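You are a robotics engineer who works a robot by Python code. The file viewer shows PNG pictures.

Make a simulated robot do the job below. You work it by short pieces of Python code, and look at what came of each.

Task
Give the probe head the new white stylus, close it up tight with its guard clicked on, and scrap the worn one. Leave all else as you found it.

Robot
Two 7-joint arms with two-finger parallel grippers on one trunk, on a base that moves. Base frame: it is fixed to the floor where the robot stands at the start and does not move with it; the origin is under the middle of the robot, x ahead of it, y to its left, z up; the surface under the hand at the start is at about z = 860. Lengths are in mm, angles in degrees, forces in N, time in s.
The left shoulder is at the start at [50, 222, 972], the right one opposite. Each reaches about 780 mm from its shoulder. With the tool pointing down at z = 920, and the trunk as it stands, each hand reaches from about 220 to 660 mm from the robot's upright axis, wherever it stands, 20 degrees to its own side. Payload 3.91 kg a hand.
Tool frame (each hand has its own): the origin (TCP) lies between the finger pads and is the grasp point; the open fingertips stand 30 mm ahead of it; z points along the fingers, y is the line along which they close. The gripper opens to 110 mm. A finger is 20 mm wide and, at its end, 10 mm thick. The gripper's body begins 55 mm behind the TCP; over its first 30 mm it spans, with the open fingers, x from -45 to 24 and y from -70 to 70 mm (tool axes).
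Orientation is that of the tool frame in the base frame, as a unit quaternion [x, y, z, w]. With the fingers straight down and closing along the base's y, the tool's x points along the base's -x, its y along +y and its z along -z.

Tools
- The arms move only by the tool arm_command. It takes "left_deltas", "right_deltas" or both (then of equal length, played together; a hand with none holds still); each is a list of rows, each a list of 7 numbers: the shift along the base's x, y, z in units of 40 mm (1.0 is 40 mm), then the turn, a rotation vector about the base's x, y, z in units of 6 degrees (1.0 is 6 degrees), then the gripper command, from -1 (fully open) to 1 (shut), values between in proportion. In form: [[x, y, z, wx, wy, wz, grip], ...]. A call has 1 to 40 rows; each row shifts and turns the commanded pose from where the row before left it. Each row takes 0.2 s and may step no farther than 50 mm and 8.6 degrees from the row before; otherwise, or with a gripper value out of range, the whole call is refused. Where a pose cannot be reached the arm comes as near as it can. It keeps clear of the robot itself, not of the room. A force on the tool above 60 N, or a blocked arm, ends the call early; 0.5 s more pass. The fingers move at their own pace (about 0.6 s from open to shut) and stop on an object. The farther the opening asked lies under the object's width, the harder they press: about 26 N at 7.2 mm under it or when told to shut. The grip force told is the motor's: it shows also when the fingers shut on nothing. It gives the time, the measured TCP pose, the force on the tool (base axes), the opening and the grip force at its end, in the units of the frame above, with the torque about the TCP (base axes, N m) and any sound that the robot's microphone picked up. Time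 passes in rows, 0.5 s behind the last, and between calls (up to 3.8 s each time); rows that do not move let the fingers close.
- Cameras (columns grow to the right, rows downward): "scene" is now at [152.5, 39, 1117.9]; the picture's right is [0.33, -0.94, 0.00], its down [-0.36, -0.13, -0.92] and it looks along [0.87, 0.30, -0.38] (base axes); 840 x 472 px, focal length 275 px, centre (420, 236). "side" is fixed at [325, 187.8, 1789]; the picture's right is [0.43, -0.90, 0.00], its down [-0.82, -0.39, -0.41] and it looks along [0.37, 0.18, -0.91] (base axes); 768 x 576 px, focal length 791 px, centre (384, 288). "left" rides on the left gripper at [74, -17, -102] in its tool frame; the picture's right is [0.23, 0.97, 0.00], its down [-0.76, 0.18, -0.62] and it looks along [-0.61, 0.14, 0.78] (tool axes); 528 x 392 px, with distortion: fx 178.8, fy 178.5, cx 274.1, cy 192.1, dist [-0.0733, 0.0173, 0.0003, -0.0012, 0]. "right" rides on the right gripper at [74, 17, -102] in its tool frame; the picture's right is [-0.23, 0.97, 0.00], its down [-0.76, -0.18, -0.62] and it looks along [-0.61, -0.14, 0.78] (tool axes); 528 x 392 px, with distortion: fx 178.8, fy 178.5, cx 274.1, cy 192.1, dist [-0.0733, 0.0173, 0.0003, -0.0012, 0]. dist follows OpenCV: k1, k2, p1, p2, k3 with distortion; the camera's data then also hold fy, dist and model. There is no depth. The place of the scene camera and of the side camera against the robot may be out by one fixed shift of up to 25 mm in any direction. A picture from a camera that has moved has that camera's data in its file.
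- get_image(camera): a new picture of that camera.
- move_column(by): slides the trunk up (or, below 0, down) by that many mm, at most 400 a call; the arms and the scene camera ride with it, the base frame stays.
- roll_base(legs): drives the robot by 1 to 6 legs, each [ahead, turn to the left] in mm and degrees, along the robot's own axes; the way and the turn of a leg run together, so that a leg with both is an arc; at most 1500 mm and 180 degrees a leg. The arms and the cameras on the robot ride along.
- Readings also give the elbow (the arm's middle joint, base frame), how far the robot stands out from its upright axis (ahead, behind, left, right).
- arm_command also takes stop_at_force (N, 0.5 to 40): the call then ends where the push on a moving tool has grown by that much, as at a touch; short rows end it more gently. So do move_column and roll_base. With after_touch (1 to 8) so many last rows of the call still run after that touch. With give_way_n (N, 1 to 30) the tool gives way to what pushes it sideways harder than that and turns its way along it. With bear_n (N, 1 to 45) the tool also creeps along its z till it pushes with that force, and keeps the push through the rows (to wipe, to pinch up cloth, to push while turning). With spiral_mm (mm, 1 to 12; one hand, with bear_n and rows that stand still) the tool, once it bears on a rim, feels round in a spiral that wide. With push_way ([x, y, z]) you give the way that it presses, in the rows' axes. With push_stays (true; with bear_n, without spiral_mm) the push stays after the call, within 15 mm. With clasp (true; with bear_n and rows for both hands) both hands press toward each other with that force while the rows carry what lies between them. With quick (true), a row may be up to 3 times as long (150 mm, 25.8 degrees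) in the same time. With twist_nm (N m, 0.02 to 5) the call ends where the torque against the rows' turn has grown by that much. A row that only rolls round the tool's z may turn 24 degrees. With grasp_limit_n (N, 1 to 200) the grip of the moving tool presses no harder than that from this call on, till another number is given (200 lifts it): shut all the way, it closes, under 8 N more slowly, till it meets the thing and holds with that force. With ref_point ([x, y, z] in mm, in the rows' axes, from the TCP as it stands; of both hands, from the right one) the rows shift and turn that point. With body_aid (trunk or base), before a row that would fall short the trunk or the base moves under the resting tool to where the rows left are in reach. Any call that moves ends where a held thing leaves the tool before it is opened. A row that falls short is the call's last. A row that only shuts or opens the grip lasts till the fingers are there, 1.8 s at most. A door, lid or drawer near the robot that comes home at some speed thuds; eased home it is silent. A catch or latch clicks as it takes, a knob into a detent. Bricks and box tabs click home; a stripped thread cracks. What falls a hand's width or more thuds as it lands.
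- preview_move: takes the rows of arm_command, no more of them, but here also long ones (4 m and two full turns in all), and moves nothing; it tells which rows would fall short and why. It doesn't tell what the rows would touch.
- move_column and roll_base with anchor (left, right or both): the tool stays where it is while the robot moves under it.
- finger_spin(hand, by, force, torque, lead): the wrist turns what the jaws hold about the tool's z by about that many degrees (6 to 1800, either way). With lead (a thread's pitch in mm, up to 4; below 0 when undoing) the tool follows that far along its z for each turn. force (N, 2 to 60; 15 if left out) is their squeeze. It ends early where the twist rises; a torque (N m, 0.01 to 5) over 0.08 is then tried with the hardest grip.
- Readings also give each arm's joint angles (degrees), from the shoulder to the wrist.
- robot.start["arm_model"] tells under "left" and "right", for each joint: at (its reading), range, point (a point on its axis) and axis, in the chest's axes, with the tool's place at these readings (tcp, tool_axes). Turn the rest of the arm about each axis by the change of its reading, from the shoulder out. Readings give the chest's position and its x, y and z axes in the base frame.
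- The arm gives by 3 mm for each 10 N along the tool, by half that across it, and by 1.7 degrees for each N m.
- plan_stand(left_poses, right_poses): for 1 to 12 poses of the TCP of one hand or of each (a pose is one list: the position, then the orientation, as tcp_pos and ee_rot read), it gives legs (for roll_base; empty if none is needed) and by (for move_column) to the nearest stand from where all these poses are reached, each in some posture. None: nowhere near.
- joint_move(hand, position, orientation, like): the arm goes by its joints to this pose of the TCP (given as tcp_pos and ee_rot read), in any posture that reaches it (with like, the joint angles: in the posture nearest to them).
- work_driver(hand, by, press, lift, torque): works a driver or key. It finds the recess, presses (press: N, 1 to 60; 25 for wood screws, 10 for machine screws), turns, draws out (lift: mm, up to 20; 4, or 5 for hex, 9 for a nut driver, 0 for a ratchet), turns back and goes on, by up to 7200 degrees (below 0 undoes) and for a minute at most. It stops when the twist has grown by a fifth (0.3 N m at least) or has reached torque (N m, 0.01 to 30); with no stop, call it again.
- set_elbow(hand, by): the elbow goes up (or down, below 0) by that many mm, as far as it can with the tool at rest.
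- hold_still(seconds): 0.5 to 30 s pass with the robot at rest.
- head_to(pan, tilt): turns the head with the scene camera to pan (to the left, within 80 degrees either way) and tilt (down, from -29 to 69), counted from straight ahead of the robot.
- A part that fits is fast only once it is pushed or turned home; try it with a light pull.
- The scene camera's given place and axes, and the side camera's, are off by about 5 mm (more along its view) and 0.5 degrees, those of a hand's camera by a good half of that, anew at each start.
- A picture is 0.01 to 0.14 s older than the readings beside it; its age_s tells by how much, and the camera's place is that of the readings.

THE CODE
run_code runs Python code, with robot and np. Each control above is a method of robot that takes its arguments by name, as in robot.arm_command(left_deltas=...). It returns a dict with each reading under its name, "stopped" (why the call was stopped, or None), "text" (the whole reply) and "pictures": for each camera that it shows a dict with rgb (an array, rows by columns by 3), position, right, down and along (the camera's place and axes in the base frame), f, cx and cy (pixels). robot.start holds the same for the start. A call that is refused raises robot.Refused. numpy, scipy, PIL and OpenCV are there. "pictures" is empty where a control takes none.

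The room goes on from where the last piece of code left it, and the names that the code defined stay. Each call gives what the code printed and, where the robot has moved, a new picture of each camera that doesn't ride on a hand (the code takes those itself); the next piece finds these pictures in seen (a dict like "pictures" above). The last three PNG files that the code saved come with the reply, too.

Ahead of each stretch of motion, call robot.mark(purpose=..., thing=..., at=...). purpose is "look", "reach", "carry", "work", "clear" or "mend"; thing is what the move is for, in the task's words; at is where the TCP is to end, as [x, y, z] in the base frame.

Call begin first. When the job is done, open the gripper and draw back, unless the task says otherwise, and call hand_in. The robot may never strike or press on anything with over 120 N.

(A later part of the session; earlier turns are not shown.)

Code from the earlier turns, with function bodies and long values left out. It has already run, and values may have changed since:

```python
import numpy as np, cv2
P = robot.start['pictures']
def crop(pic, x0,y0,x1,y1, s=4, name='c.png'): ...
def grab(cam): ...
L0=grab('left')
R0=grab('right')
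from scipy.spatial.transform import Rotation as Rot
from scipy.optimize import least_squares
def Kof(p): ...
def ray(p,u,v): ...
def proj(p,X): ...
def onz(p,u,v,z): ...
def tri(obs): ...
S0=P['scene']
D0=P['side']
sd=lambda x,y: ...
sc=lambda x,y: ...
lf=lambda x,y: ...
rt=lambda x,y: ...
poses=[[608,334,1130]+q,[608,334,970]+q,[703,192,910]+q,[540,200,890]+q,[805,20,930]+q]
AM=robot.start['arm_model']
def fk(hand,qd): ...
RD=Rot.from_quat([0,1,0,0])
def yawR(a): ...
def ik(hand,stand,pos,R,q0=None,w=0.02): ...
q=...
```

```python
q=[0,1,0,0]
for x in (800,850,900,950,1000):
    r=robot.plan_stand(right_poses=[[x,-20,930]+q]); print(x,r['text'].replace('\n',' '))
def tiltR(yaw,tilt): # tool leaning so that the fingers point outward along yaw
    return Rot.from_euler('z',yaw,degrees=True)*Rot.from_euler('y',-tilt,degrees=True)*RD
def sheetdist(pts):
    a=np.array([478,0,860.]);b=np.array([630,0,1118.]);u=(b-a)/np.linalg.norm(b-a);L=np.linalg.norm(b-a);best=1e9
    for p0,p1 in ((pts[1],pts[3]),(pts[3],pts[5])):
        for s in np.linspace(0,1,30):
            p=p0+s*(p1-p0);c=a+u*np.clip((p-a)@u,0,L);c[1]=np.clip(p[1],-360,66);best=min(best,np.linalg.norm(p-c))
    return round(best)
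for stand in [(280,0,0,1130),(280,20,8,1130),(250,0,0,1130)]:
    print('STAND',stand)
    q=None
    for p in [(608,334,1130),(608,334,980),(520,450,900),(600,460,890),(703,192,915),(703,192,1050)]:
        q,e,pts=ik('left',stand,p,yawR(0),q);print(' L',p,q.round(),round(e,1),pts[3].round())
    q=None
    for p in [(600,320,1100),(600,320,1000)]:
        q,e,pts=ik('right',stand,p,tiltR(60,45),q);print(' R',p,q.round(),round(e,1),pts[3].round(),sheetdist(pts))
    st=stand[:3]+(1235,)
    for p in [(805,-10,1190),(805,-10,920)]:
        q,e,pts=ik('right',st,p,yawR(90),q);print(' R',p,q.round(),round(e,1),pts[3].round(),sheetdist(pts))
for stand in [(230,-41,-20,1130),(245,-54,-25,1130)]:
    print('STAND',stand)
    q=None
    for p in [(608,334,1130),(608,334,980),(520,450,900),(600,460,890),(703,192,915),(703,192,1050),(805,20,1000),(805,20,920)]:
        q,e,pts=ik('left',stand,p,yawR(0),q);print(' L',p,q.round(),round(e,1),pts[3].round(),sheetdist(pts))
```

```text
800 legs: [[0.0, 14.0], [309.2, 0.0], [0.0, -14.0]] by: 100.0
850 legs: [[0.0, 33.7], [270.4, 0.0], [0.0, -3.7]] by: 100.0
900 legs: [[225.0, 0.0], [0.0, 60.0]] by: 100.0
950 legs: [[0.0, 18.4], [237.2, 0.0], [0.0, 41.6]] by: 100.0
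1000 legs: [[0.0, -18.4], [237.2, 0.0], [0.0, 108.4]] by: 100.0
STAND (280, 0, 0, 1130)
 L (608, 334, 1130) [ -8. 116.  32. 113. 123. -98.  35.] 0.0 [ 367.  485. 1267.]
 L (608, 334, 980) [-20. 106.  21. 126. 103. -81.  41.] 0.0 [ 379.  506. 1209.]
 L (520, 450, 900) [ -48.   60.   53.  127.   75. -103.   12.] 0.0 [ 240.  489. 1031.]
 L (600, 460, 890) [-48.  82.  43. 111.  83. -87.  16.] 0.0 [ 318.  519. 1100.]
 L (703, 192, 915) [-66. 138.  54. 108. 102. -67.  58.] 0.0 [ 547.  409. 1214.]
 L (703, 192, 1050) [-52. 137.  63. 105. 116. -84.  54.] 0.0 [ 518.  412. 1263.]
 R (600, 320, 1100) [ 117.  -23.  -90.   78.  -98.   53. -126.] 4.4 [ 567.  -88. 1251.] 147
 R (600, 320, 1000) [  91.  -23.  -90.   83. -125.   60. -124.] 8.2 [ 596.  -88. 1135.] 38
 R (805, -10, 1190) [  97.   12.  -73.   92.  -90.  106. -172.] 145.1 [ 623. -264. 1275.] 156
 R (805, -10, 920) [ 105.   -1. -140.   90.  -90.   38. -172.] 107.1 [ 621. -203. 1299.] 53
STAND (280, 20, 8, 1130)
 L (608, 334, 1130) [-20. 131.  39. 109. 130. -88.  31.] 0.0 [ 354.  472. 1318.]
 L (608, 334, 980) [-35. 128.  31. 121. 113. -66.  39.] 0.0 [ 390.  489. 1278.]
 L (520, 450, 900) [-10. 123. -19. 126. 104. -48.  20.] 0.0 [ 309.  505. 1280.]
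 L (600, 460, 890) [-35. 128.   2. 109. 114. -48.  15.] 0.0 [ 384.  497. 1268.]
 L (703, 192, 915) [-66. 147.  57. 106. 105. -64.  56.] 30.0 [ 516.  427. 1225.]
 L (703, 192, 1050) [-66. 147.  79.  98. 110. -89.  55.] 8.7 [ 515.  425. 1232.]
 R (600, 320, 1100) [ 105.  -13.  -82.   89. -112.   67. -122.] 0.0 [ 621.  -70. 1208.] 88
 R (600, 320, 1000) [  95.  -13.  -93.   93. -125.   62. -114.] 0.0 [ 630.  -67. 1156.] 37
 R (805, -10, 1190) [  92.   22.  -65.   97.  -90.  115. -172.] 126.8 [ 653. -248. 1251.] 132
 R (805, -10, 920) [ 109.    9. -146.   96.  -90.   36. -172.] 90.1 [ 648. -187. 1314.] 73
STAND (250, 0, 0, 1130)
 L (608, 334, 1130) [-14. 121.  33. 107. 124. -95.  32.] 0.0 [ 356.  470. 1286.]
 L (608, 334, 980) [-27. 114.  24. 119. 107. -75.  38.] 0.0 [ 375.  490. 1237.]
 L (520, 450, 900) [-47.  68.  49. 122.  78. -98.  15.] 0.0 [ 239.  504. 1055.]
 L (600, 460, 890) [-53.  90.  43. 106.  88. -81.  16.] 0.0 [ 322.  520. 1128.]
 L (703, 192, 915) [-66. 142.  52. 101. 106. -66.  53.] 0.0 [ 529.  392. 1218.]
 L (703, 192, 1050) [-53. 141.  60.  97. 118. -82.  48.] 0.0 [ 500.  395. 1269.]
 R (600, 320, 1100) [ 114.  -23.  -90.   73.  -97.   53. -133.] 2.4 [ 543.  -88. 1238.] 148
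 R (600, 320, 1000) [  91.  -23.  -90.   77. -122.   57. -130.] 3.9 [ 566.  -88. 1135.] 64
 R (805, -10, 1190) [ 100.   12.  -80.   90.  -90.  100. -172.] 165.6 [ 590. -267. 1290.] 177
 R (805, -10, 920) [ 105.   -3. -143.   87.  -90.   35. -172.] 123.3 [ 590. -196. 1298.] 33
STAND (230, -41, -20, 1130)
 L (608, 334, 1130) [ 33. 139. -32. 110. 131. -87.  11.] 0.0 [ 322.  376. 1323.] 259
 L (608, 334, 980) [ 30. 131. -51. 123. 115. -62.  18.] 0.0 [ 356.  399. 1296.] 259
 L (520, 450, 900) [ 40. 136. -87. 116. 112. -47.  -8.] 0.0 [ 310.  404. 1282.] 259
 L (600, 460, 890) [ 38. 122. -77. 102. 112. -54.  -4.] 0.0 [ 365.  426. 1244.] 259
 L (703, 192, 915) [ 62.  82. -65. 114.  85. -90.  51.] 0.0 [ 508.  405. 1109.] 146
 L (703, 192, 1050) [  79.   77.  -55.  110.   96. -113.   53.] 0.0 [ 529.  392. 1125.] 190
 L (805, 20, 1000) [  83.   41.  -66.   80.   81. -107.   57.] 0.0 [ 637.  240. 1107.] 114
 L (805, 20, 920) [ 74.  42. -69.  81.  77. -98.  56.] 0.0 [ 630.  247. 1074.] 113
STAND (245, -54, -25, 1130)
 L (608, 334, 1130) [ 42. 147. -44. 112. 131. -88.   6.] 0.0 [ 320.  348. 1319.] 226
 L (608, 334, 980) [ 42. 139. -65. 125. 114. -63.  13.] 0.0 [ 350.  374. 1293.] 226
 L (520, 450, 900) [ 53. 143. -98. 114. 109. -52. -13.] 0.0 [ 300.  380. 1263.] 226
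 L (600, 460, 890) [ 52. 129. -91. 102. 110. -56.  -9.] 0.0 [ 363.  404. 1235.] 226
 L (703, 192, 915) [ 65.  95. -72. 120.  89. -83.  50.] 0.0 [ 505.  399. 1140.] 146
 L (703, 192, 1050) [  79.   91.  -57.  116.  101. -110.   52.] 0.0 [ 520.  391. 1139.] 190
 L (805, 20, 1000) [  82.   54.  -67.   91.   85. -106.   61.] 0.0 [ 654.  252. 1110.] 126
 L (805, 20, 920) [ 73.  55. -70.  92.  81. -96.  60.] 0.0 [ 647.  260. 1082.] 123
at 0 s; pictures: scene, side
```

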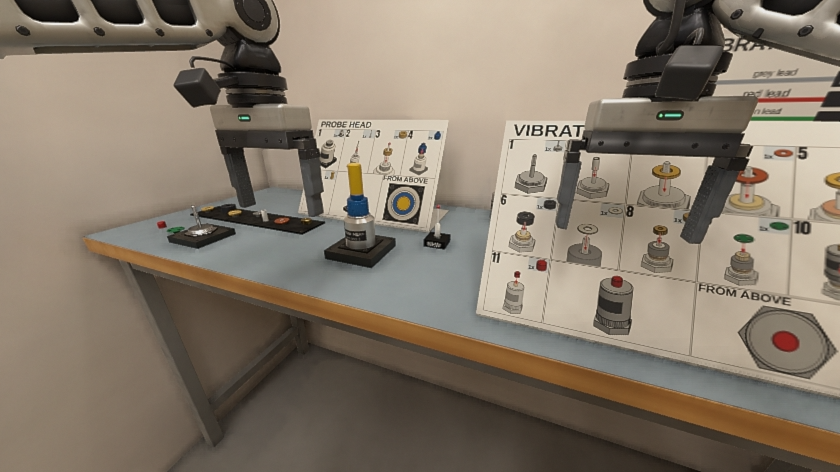

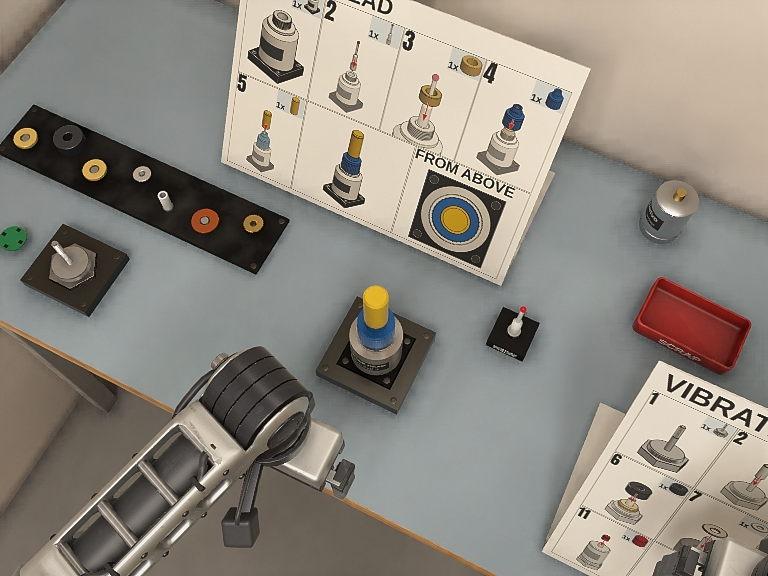

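```python
print(onz(*rt(350,255),0),onz(*rt(150,0),0),onz(*rt(290,255),0),onz(*rt(395,260),0))
print('table right edge',onz(*rt(10,578),860),onz(*rt(225,690),860))
print('left wall',onz(*lf(1110,10),0),onz(*lf(945,285),0))
crop(R0,0,0,200,200,5,'a.png')
```

```text
[ 430.7  -900.11    0.  ] [ -18.78 -962.46    0.  ] [  391.51 -1046.81     0.  ] [ 469.76 -798.11    0.  ]
table right edge [ 593.25 -849.73  860.  ] [ 857.2  -856.28  860.  ]
left wall [ -35.23 1048.95    0.  ] [ 479.33 1023.03    0.  ]
at 0 s; pictures: a.png
```

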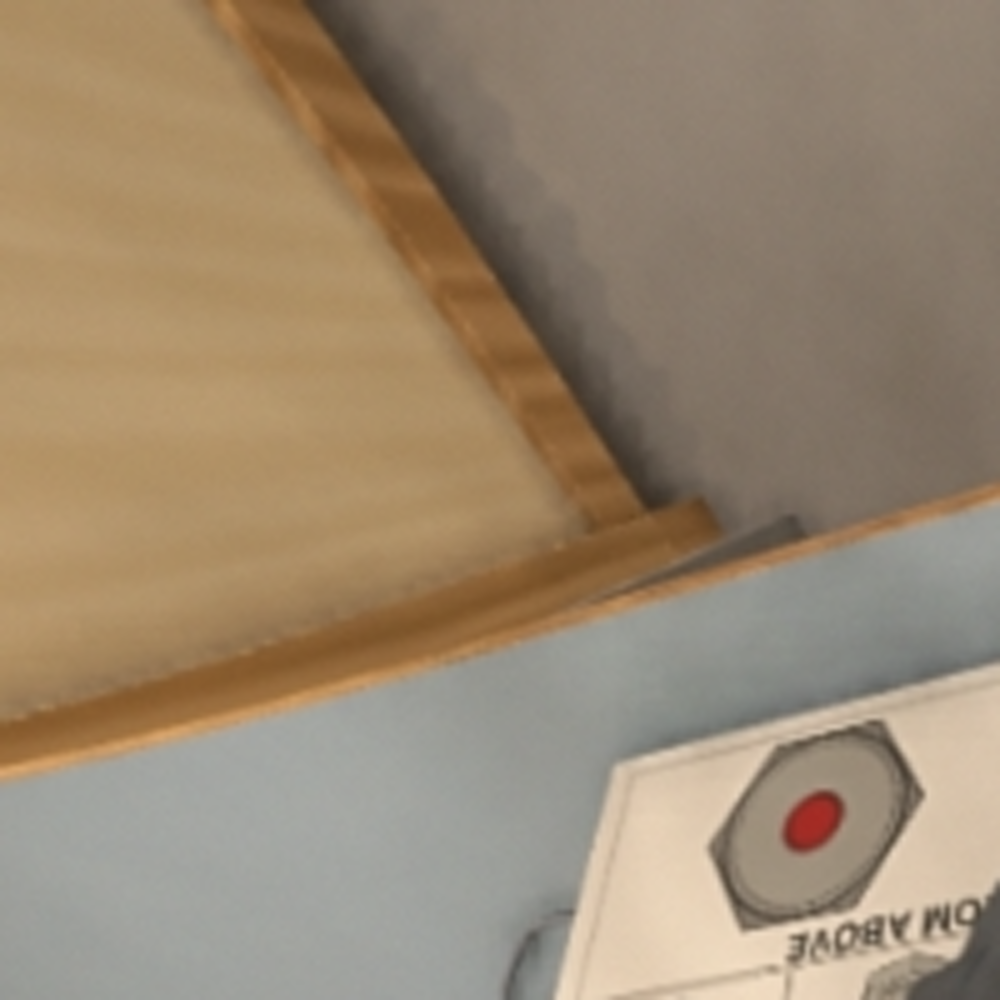

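```python
robot.mark(purpose='reach',thing='guard of the probe head',at=[608,334,1085])
r=robot.move_column(by=160); print(r['text'])
assert r['right_tcp_pos'][2]>1185
r=robot.roll_base(legs=[[228,-20]]); print(r['text'])
```

```text
t: 2.5
left_tcp_pos: [422.8, 343.7, 1199.0]
left_ee_rot: [0.0, 1.0, 0.0, 0.0]
left_wrist_force: [0.0, -0.1, 0.4]
left_moment: [-0.01, 0.03, -0.02]
left_width: 109.9
left_grip_force: 0.0
left_joint angles: [-23.3, 135.2, 37.5, 82.1, 130.0, -99.8, 19.6]
left_elbow: [153.0, 422.2, 1327.0]
right_tcp_pos: [478.5, -79.0, 1200.6]
right_ee_rot: [0.0, 1.0, -0.001, 0.0]
right_wrist_force: [0.4, -0.6, -0.4]
right_moment: [0.05, 0.01, 0.02]
right_width: 109.7
right_grip_force: 0.1
right_joint angles: [116.2, 14.5, -80.7, 62.8, -73.0, 114.9, -125.7]
right_elbow: [312.9, -275.3, 1263.8]
trunk travel left (down, up): [-374.0, 109.0]
robot x, y, heading: [-2.0, -0.9, -0.0]
stands out: [526.0, 293.0, 495.0, 346.0]
chest position: [-0.3, -0.4, 1132.1]
chest axes: [[1.0, 0.0, -0.0001], [0.0, 1.0, -0.0001], [0.0001, 0.0001, 1.0]]
head pan, tilt: [19.1, 22.6]
t: 4.7
left_tcp_pos: [736.9, 142.2, 1199.8]
left_ee_rot: [0.173, 0.985, 0.0, -0.001]
left_wrist_force: [0.4, 0.3, -0.1]
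left_moment: [0.01, 0.03, -0.01]
left_width: 109.9
left_grip_force: 0.0
left_joint angles: [-23.2, 135.1, 37.5, 82.1, 130.0, -99.9, 19.6]
left_elbow: [509.7, 307.0, 1330.7]
right_tcp_pos: [645.8, -275.7, 1201.5]
right_ee_rot: [0.173, 0.985, 0.0, 0.0]
right_wrist_force: [-1.1, 0.6, 0.2]
right_moment: [0.04, -0.03, 0.0]
right_width: 109.7
right_grip_force: 0.0
right_joint angles: [116.3, 14.3, -80.7, 62.5, -73.1, 115.0, -125.9]
right_elbow: [421.9, -407.3, 1263.7]
trunk travel left (down, up): [-374.0, 109.0]
robot x, y, heading: [225.0, -39.0, -19.9]
stands out: [526.0, 293.0, 495.0, 345.0]
chest position: [222.7, -39.4, 1132.3]
chest axes: [[0.9405, -0.3398, 0.0002], [0.3398, 0.9405, 0.0], [-0.0002, 0.0001, 1.0]]
head pan, tilt: [19.1, 22.6]
at 5 s; pictures: scene, side
```

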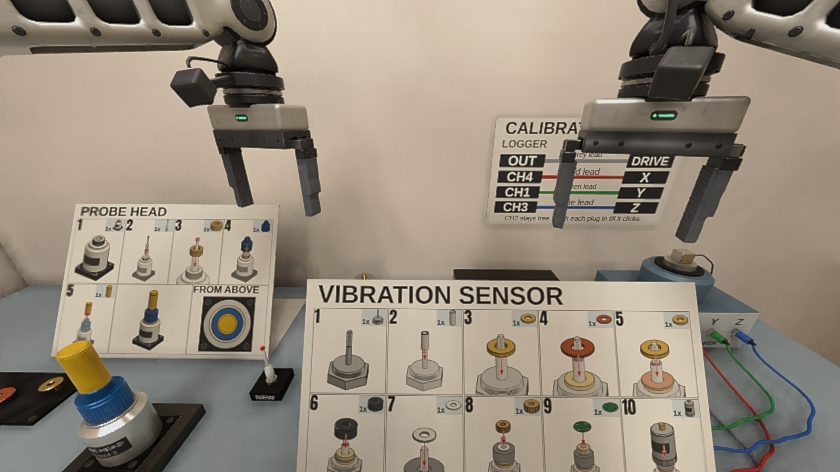

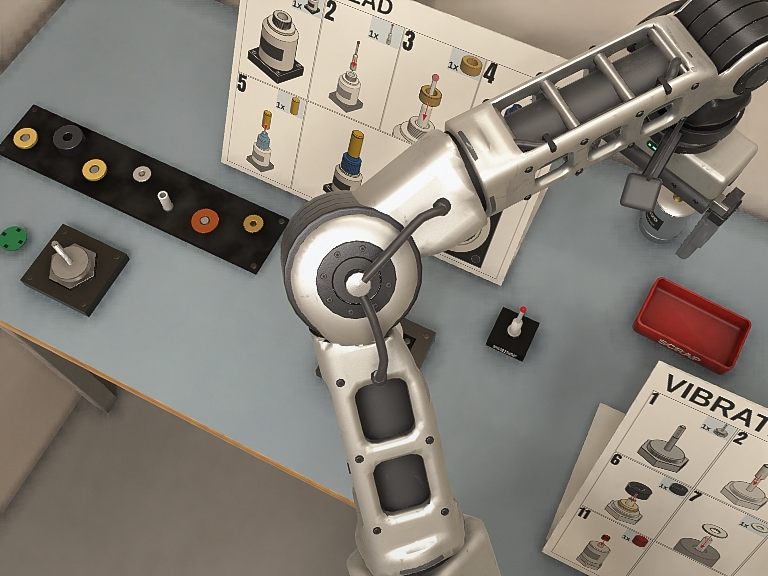

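```python
S1=seen['scene'];D1=seen['side']
def avg(cam,n=6):
    ps=[grab(cam) for _ in range(n)]
    p=dict(ps[-1]);p['rgb']=np.mean([x['rgb'].astype(float) for x in ps],0).round().astype(np.uint8);return p
S1=avg('scene')
robot.mark(purpose='look',thing='probe head',at=r['left_tcp_pos'])
r=robot.head_to(pan=52,tilt=36)
L1=avg('left');S2=avg('scene')
crop(L1,0,0,528,392,2.5,'a.png')
print(r['t'],r['left_tcp_pos'],robot.get_image(camera='left')['text'])
```

```text
6.1 [737.4, 141.8, 1199.7] taken
at 6 s; pictures: scene, side, a.png
```

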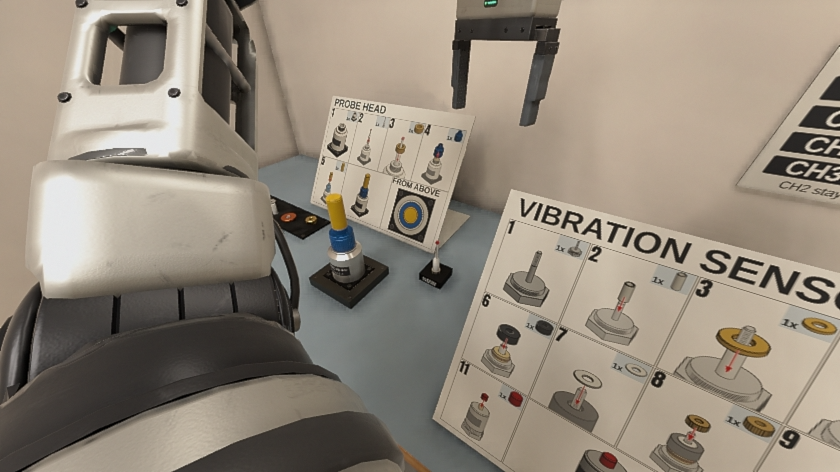

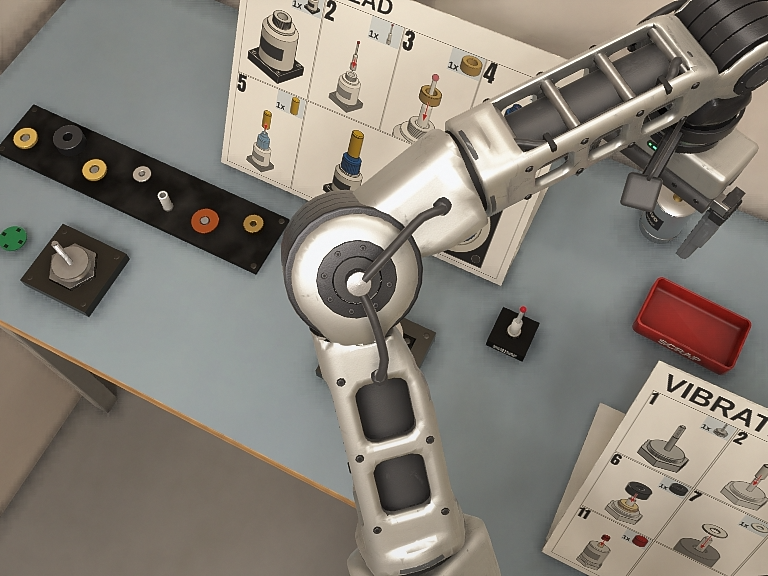

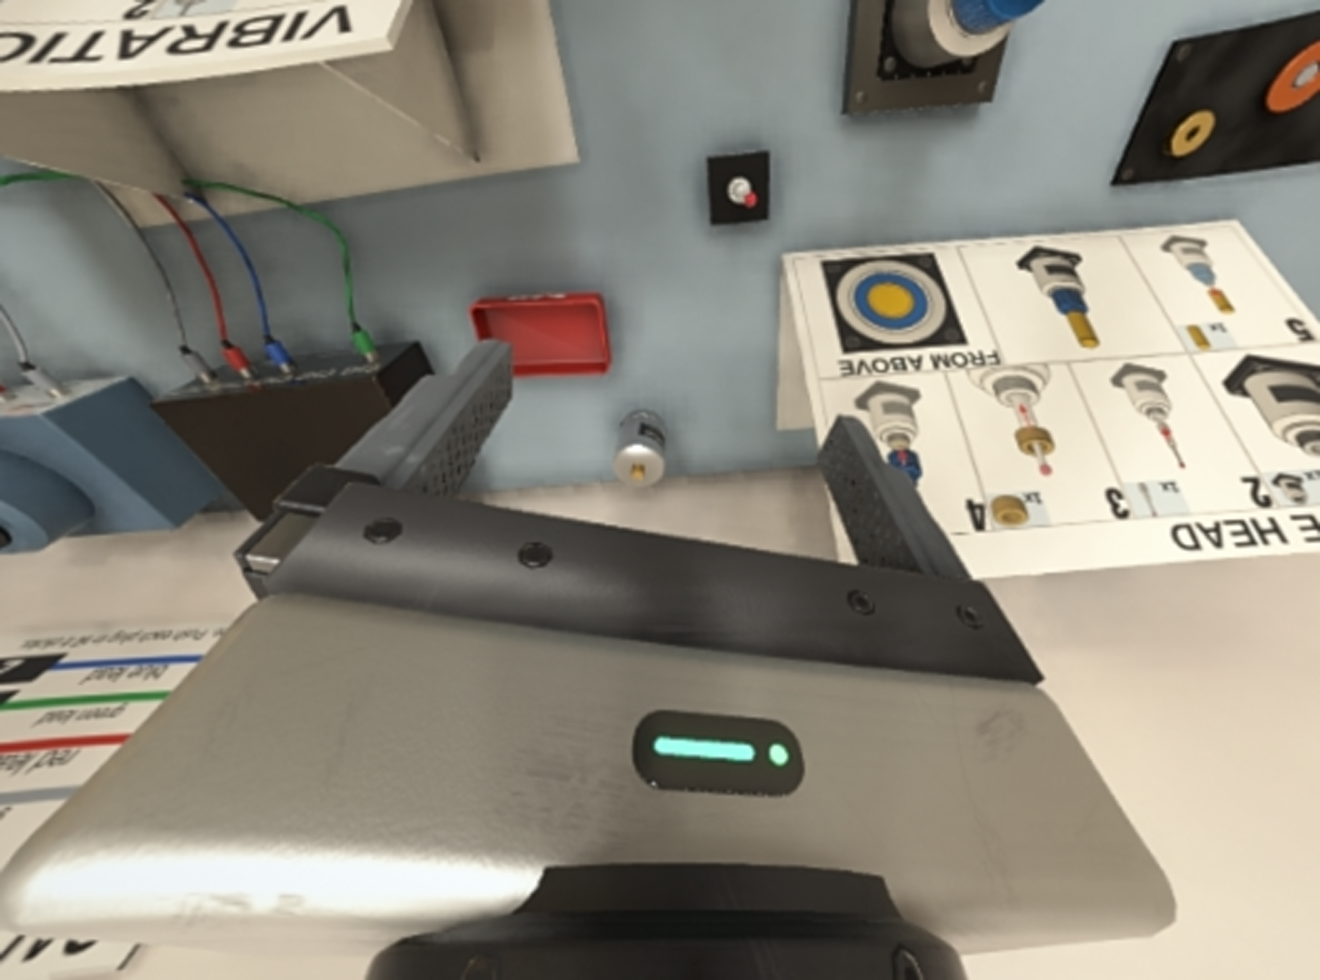

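```python
ST={'r':r}
def pos(): return np.array(ST['r']['left_tcp_pos'],float)
def rot(): return Rot.from_quat(ST['r']['left_ee_rot'])
def G(w): return float(np.clip(1-2*w/110,-1,1))
ST['g']=-1.0
def show(r=None):
    r=r or ST['r']
    e=(Rot.from_quat(r['left_ee_rot'])*RD.inv()).as_euler('zyx',degrees=True)
    print('t',r['t'],'pos',r['left_tcp_pos'],'yaw/pitch/roll',e.round(2),'F',r['left_wrist_force'],'M',r['left_moment'],'w',r['left_width'],'gf',r['left_grip_force'],'stop',r['stopped'])
    known=('t:','left_','right_','trunk','robot x','stands','chest','head pan')
    for l in r['text'].split('\n'):
        if not l.startswith(known) or 'mean' in l: print('   >',l)
def path_rows(wps,R=None,g=None,step=35,blend=20,p0=None):
    p0=pos() if p0 is None else np.array(p0,float)
    W=[p0]+[np.array(w,float) for w in wps];pts=[W[0]]
    for i in range(1,len(W)-1):
        a,b,c=W[i-1],W[i],W[i+1];ra=min(blend,np.linalg.norm(a-b)/2);rc=min(blend,np.linalg.norm(c-b)/2)
        s=b+(a-b)/np.linalg.norm(a-b)*ra;e=b+(c-b)/np.linalg.norm(c-b)*rc
        pts+=[(1-t)**2*s+2*t*(1-t)*b+t*t*e for t in np.linspace(0,1,9)]
    pts.append(W[-1]);pts=np.array(pts)
    d=np.r_[0,np.cumsum(np.linalg.norm(np.diff(pts,axis=0),axis=1))]
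    rv=np.zeros(3) if R is None else np.degrees((R*rot().inv()).as_rotvec())
    n=int(max(np.ceil(d[-1]/step),np.ceil(np.linalg.norm(rv)/7),1))
    w=np.ones(n) if n<2 else np.r_[0.35,0.75,np.ones(n-2),0.65,0.25]
    u=np.r_[0,np.cumsum(w)]/w.sum()
    Q=np.stack([np.interp(u*d[-1],d,pts[:,k]) for k in range(3)],1)
    g=ST['g'] if g is None else g
    return [list(map(float,np.r_[(Q[i+1]-Q[i])/40,rv*(u[i+1]-u[i])/6,g])) for i in range(len(w))]
def run(rows,**kw):
    r=robot.arm_command(left_deltas=rows,**kw);ST['r']=r;ST['g']=rows[-1][6];show();return r
def go(wps,R=None,g=None,step=35,blend=20,still=0,**kw):
    rows=path_rows(wps,R,g,step,blend)
    rows+=[[0,0,0,0,0,0,rows[-1][6]]]*still
    return run(rows,**kw)
def look(n=6):
    p=avg('left',n);p['tcp']=pos();p['R']=rot();p['w']=ST['r']['left_width'];return p
rows=path_rows([[620,315,1130],[608,334,1092]],yawR(0),G(50))
print(robot.preview_move(left_deltas=rows)['text'])
robot.mark(purpose='reach',thing='guard of the probe head',at=[608,334,1030])
r=run(rows);print(r['left_joint angles'],r['left_elbow'],r['chest position'])
L2=look();crop(L2,130,60,400,260,5,'a.png')
```

```text
every row is in reach
t 8.5 pos [605.6, 332.6, 1091.5] yaw/pitch/roll [ 0.    0.   -0.23] F [-0.2, 0.7, -1.0] M [-0.03, -0.01, 0.01] w 50.1 gf 0.1 stop None
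   > left joints allow a turn about the tool's z of: [200.0, -160.0]
[46.6, 124.2, -35.8, 114.4, 117.4, -94.2, 22.3] [336.1, 421.7, 1251.0] [222.6, -39.9, 1131.0]
at 8 s; pictures: scene, side, a.png
```

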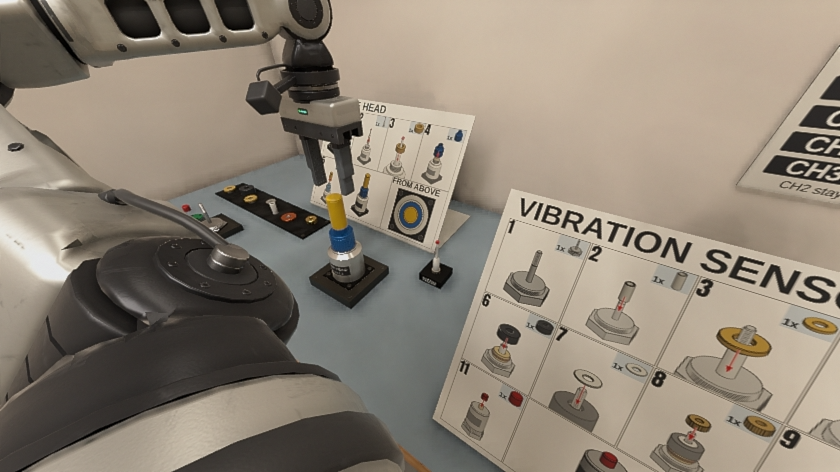

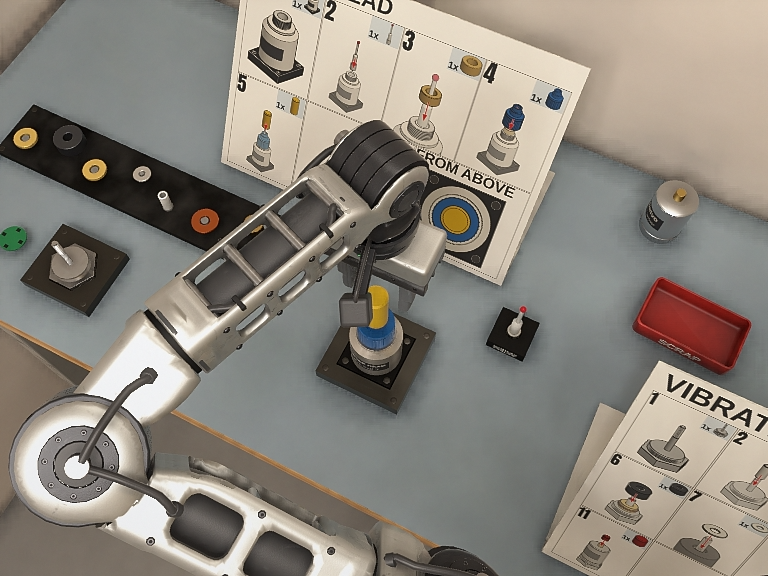

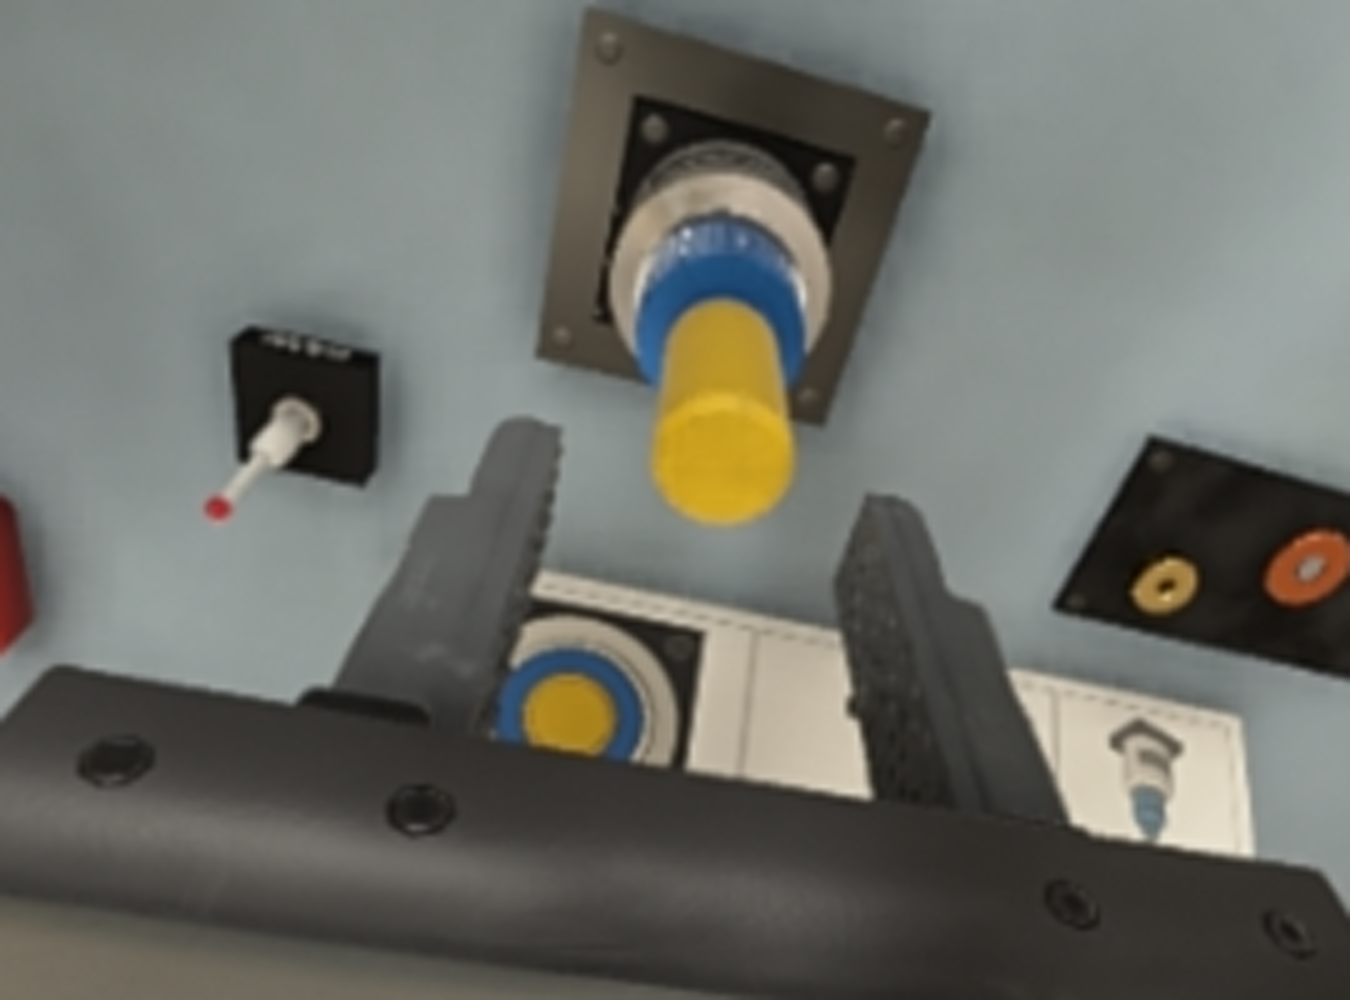

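```python
def T2W(p,x): return p['tcp']+p['R'].apply(x)
for x in ([10,25,30],[-10,25,30],[10,-25,30],[-10,-25,30],[10,35,30],[10,-35,30],[10,25,-30],[-10,25,0],[10,-25,-30]):
    print(x,(proj(L2,T2W(L2,x))-[130,60])*5)
print('cam in tool',L2['R'].inv().apply(L2['position']-L2['tcp']))
S3=avg('scene');D3=avg('side')
crop(L2,190,120,350,240,9,'a.png')
crop(S3,270,110,470,320,6,'b.png')
crop(L2,220,50,330,180,9,'c.png')
print(S2['position'],S3['position'],S2['along'],S3['along'])
```

```text
[10, 25, 30] [889.16 490.99]
[-10, 25, 30] [851.47 588.16]
[10, -25, 30] [589.64 426.56]
[-10, -25, 30] [573.12 533.22]
[10, 35, 30] [945.2  503.45]
[10, -35, 30] [526.46 413.42]
[10, 25, -30] [968.03 742.22]
[-10, 25, 0] [874.18 698.11]
[10, -25, -30] [524.22 664.62]
cam in tool [  71.9   -18.41 -102.83]
[ 355.1    5.5 1250.9] [ 355.1    5.5 1250.3] [ 0.69  0.43 -0.59] [ 0.69  0.43 -0.59]
at 8 s; pictures: a.png, b.png, c.png
```

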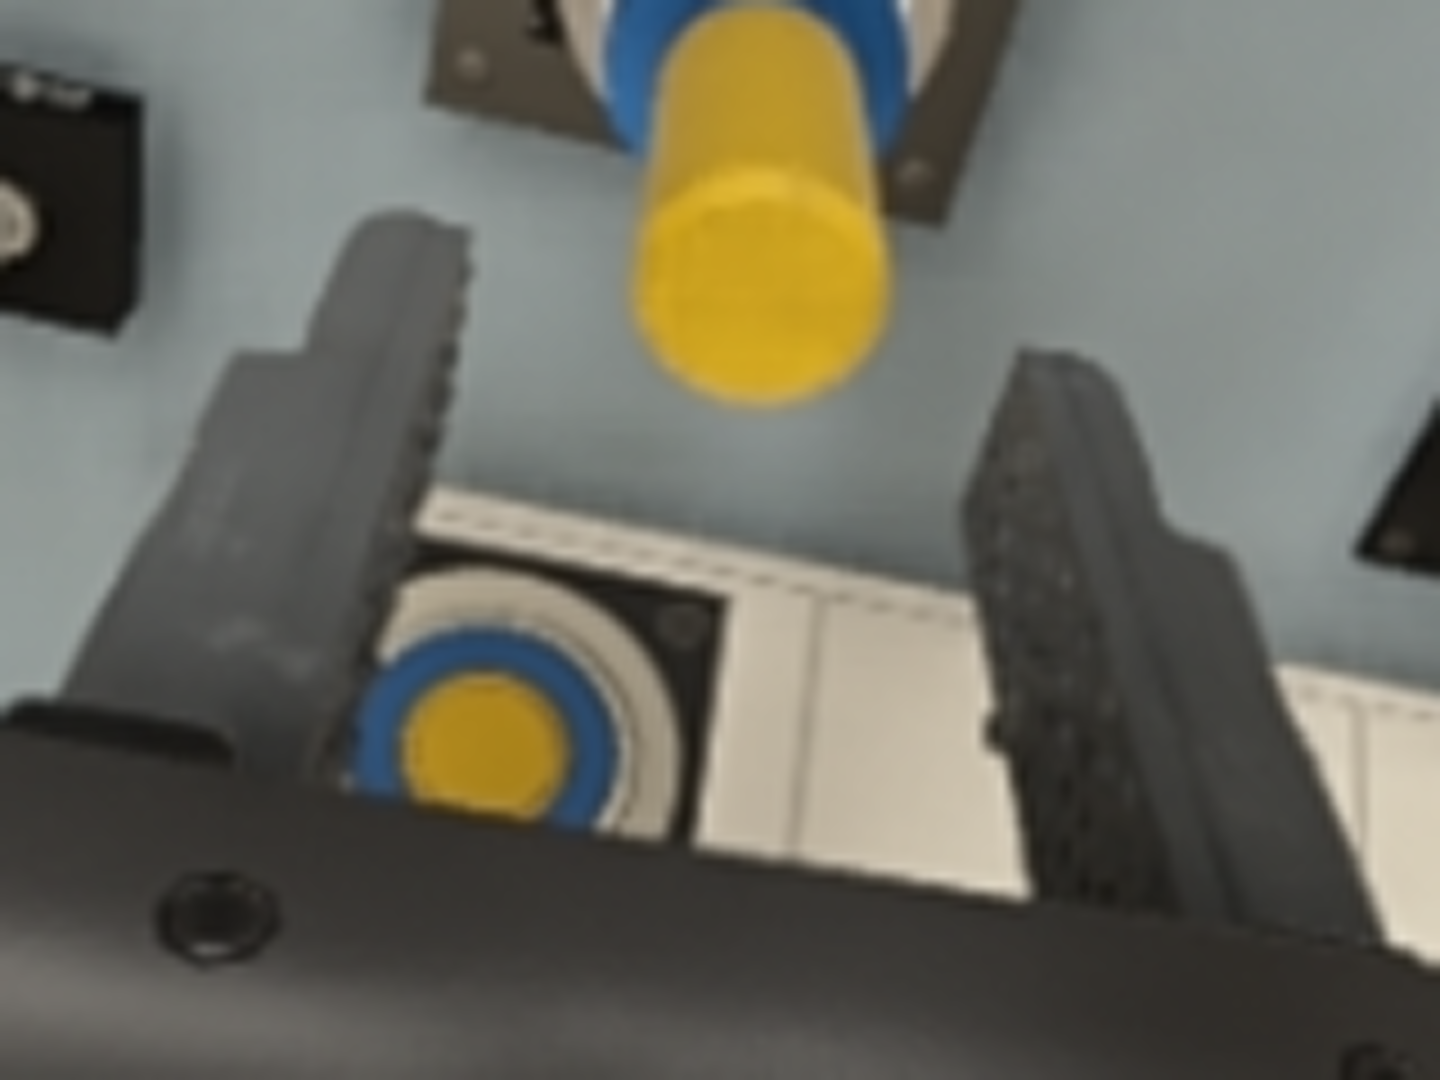

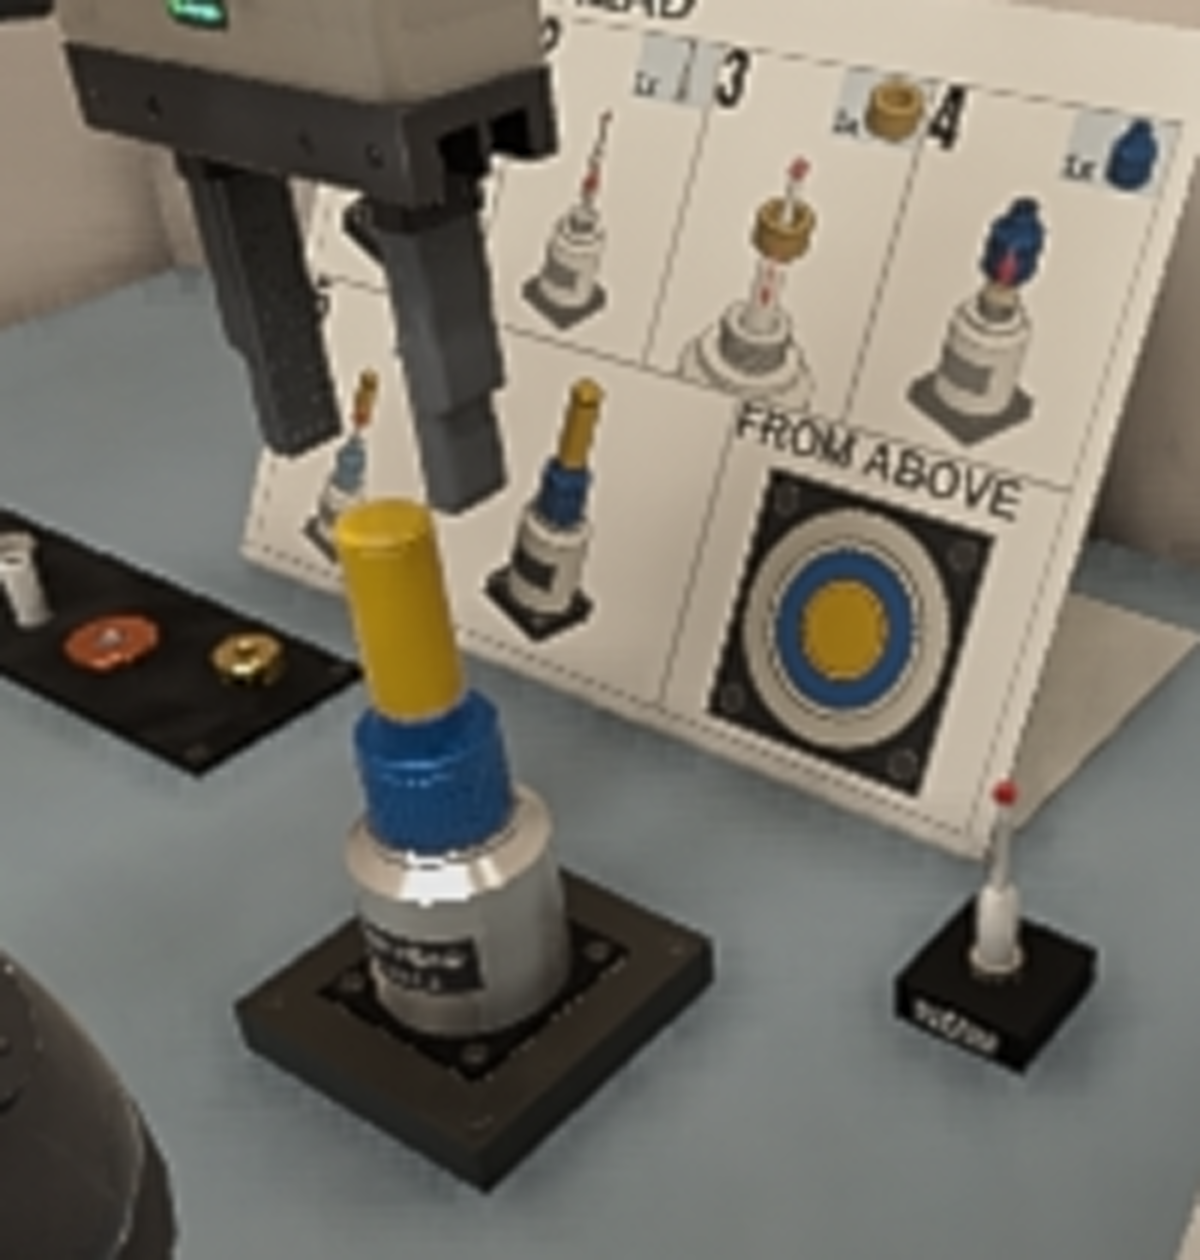

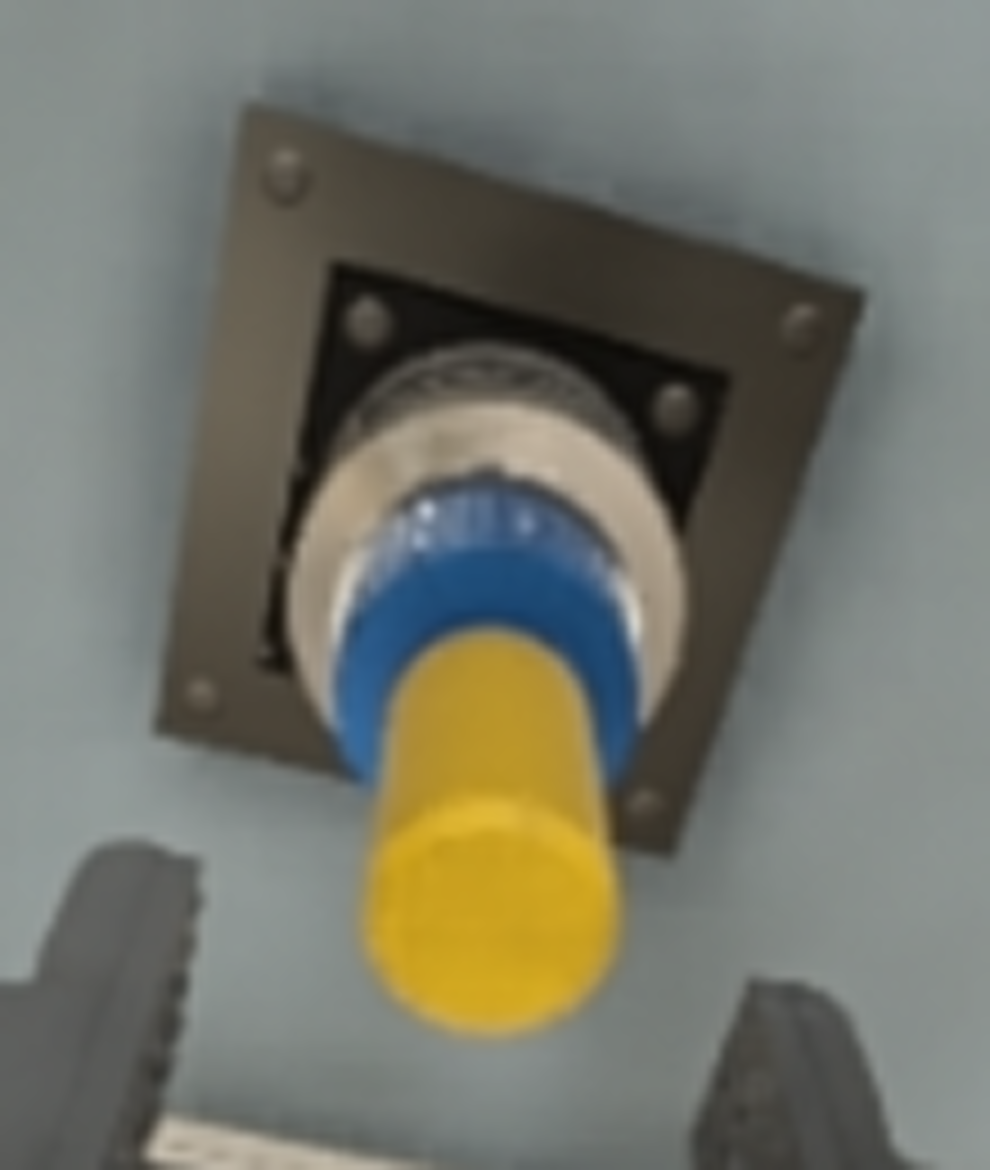

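```python
x=robot.preview_move(left_deltas=[[0,0,0,0,0,0,G(50)]]);print(x.keys())
x=robot.get_image(camera='left');print(x.keys())
for p in (L0,L1,L2,grab('left')): print(p['position'],np.array(p['right'])*100,np.array(p['down'])*100,np.array(p['along'])*100)
crop(L1,160,120,240,210,12,'a.png')
crop(L0,310,150,390,240,12,'b.png')
crop(L1,270,0,470,110,7,'c.png')
```

```text
dict_keys(['stopped', 'text', 'every row is in reach', 'pictures'])
dict_keys(['stopped', 'text', 'taken', 'pictures'])
[ 347.5  325.6 1142.7] [-22.76  97.37   0.04] [76.14 17.77 62.35] [ 60.7   14.22 -78.19]
[ 662.4  148.1 1302.5] [11.84 99.3  -0.08] [77.61 -9.21 62.39] [ 61.95  -7.45 -78.15]
[ 533.7  314.6 1194.4] [-22.77  97.37  -0.27] [76.07 17.95 62.39] [ 60.79  14.   -78.15]
[ 533.7  314.6 1194.4] [-22.77  97.37  -0.27] [76.07 17.95 62.39] [ 60.79  14.   -78.15]
at 8 s; pictures: scene, side, a.png, b.png, c.png
```

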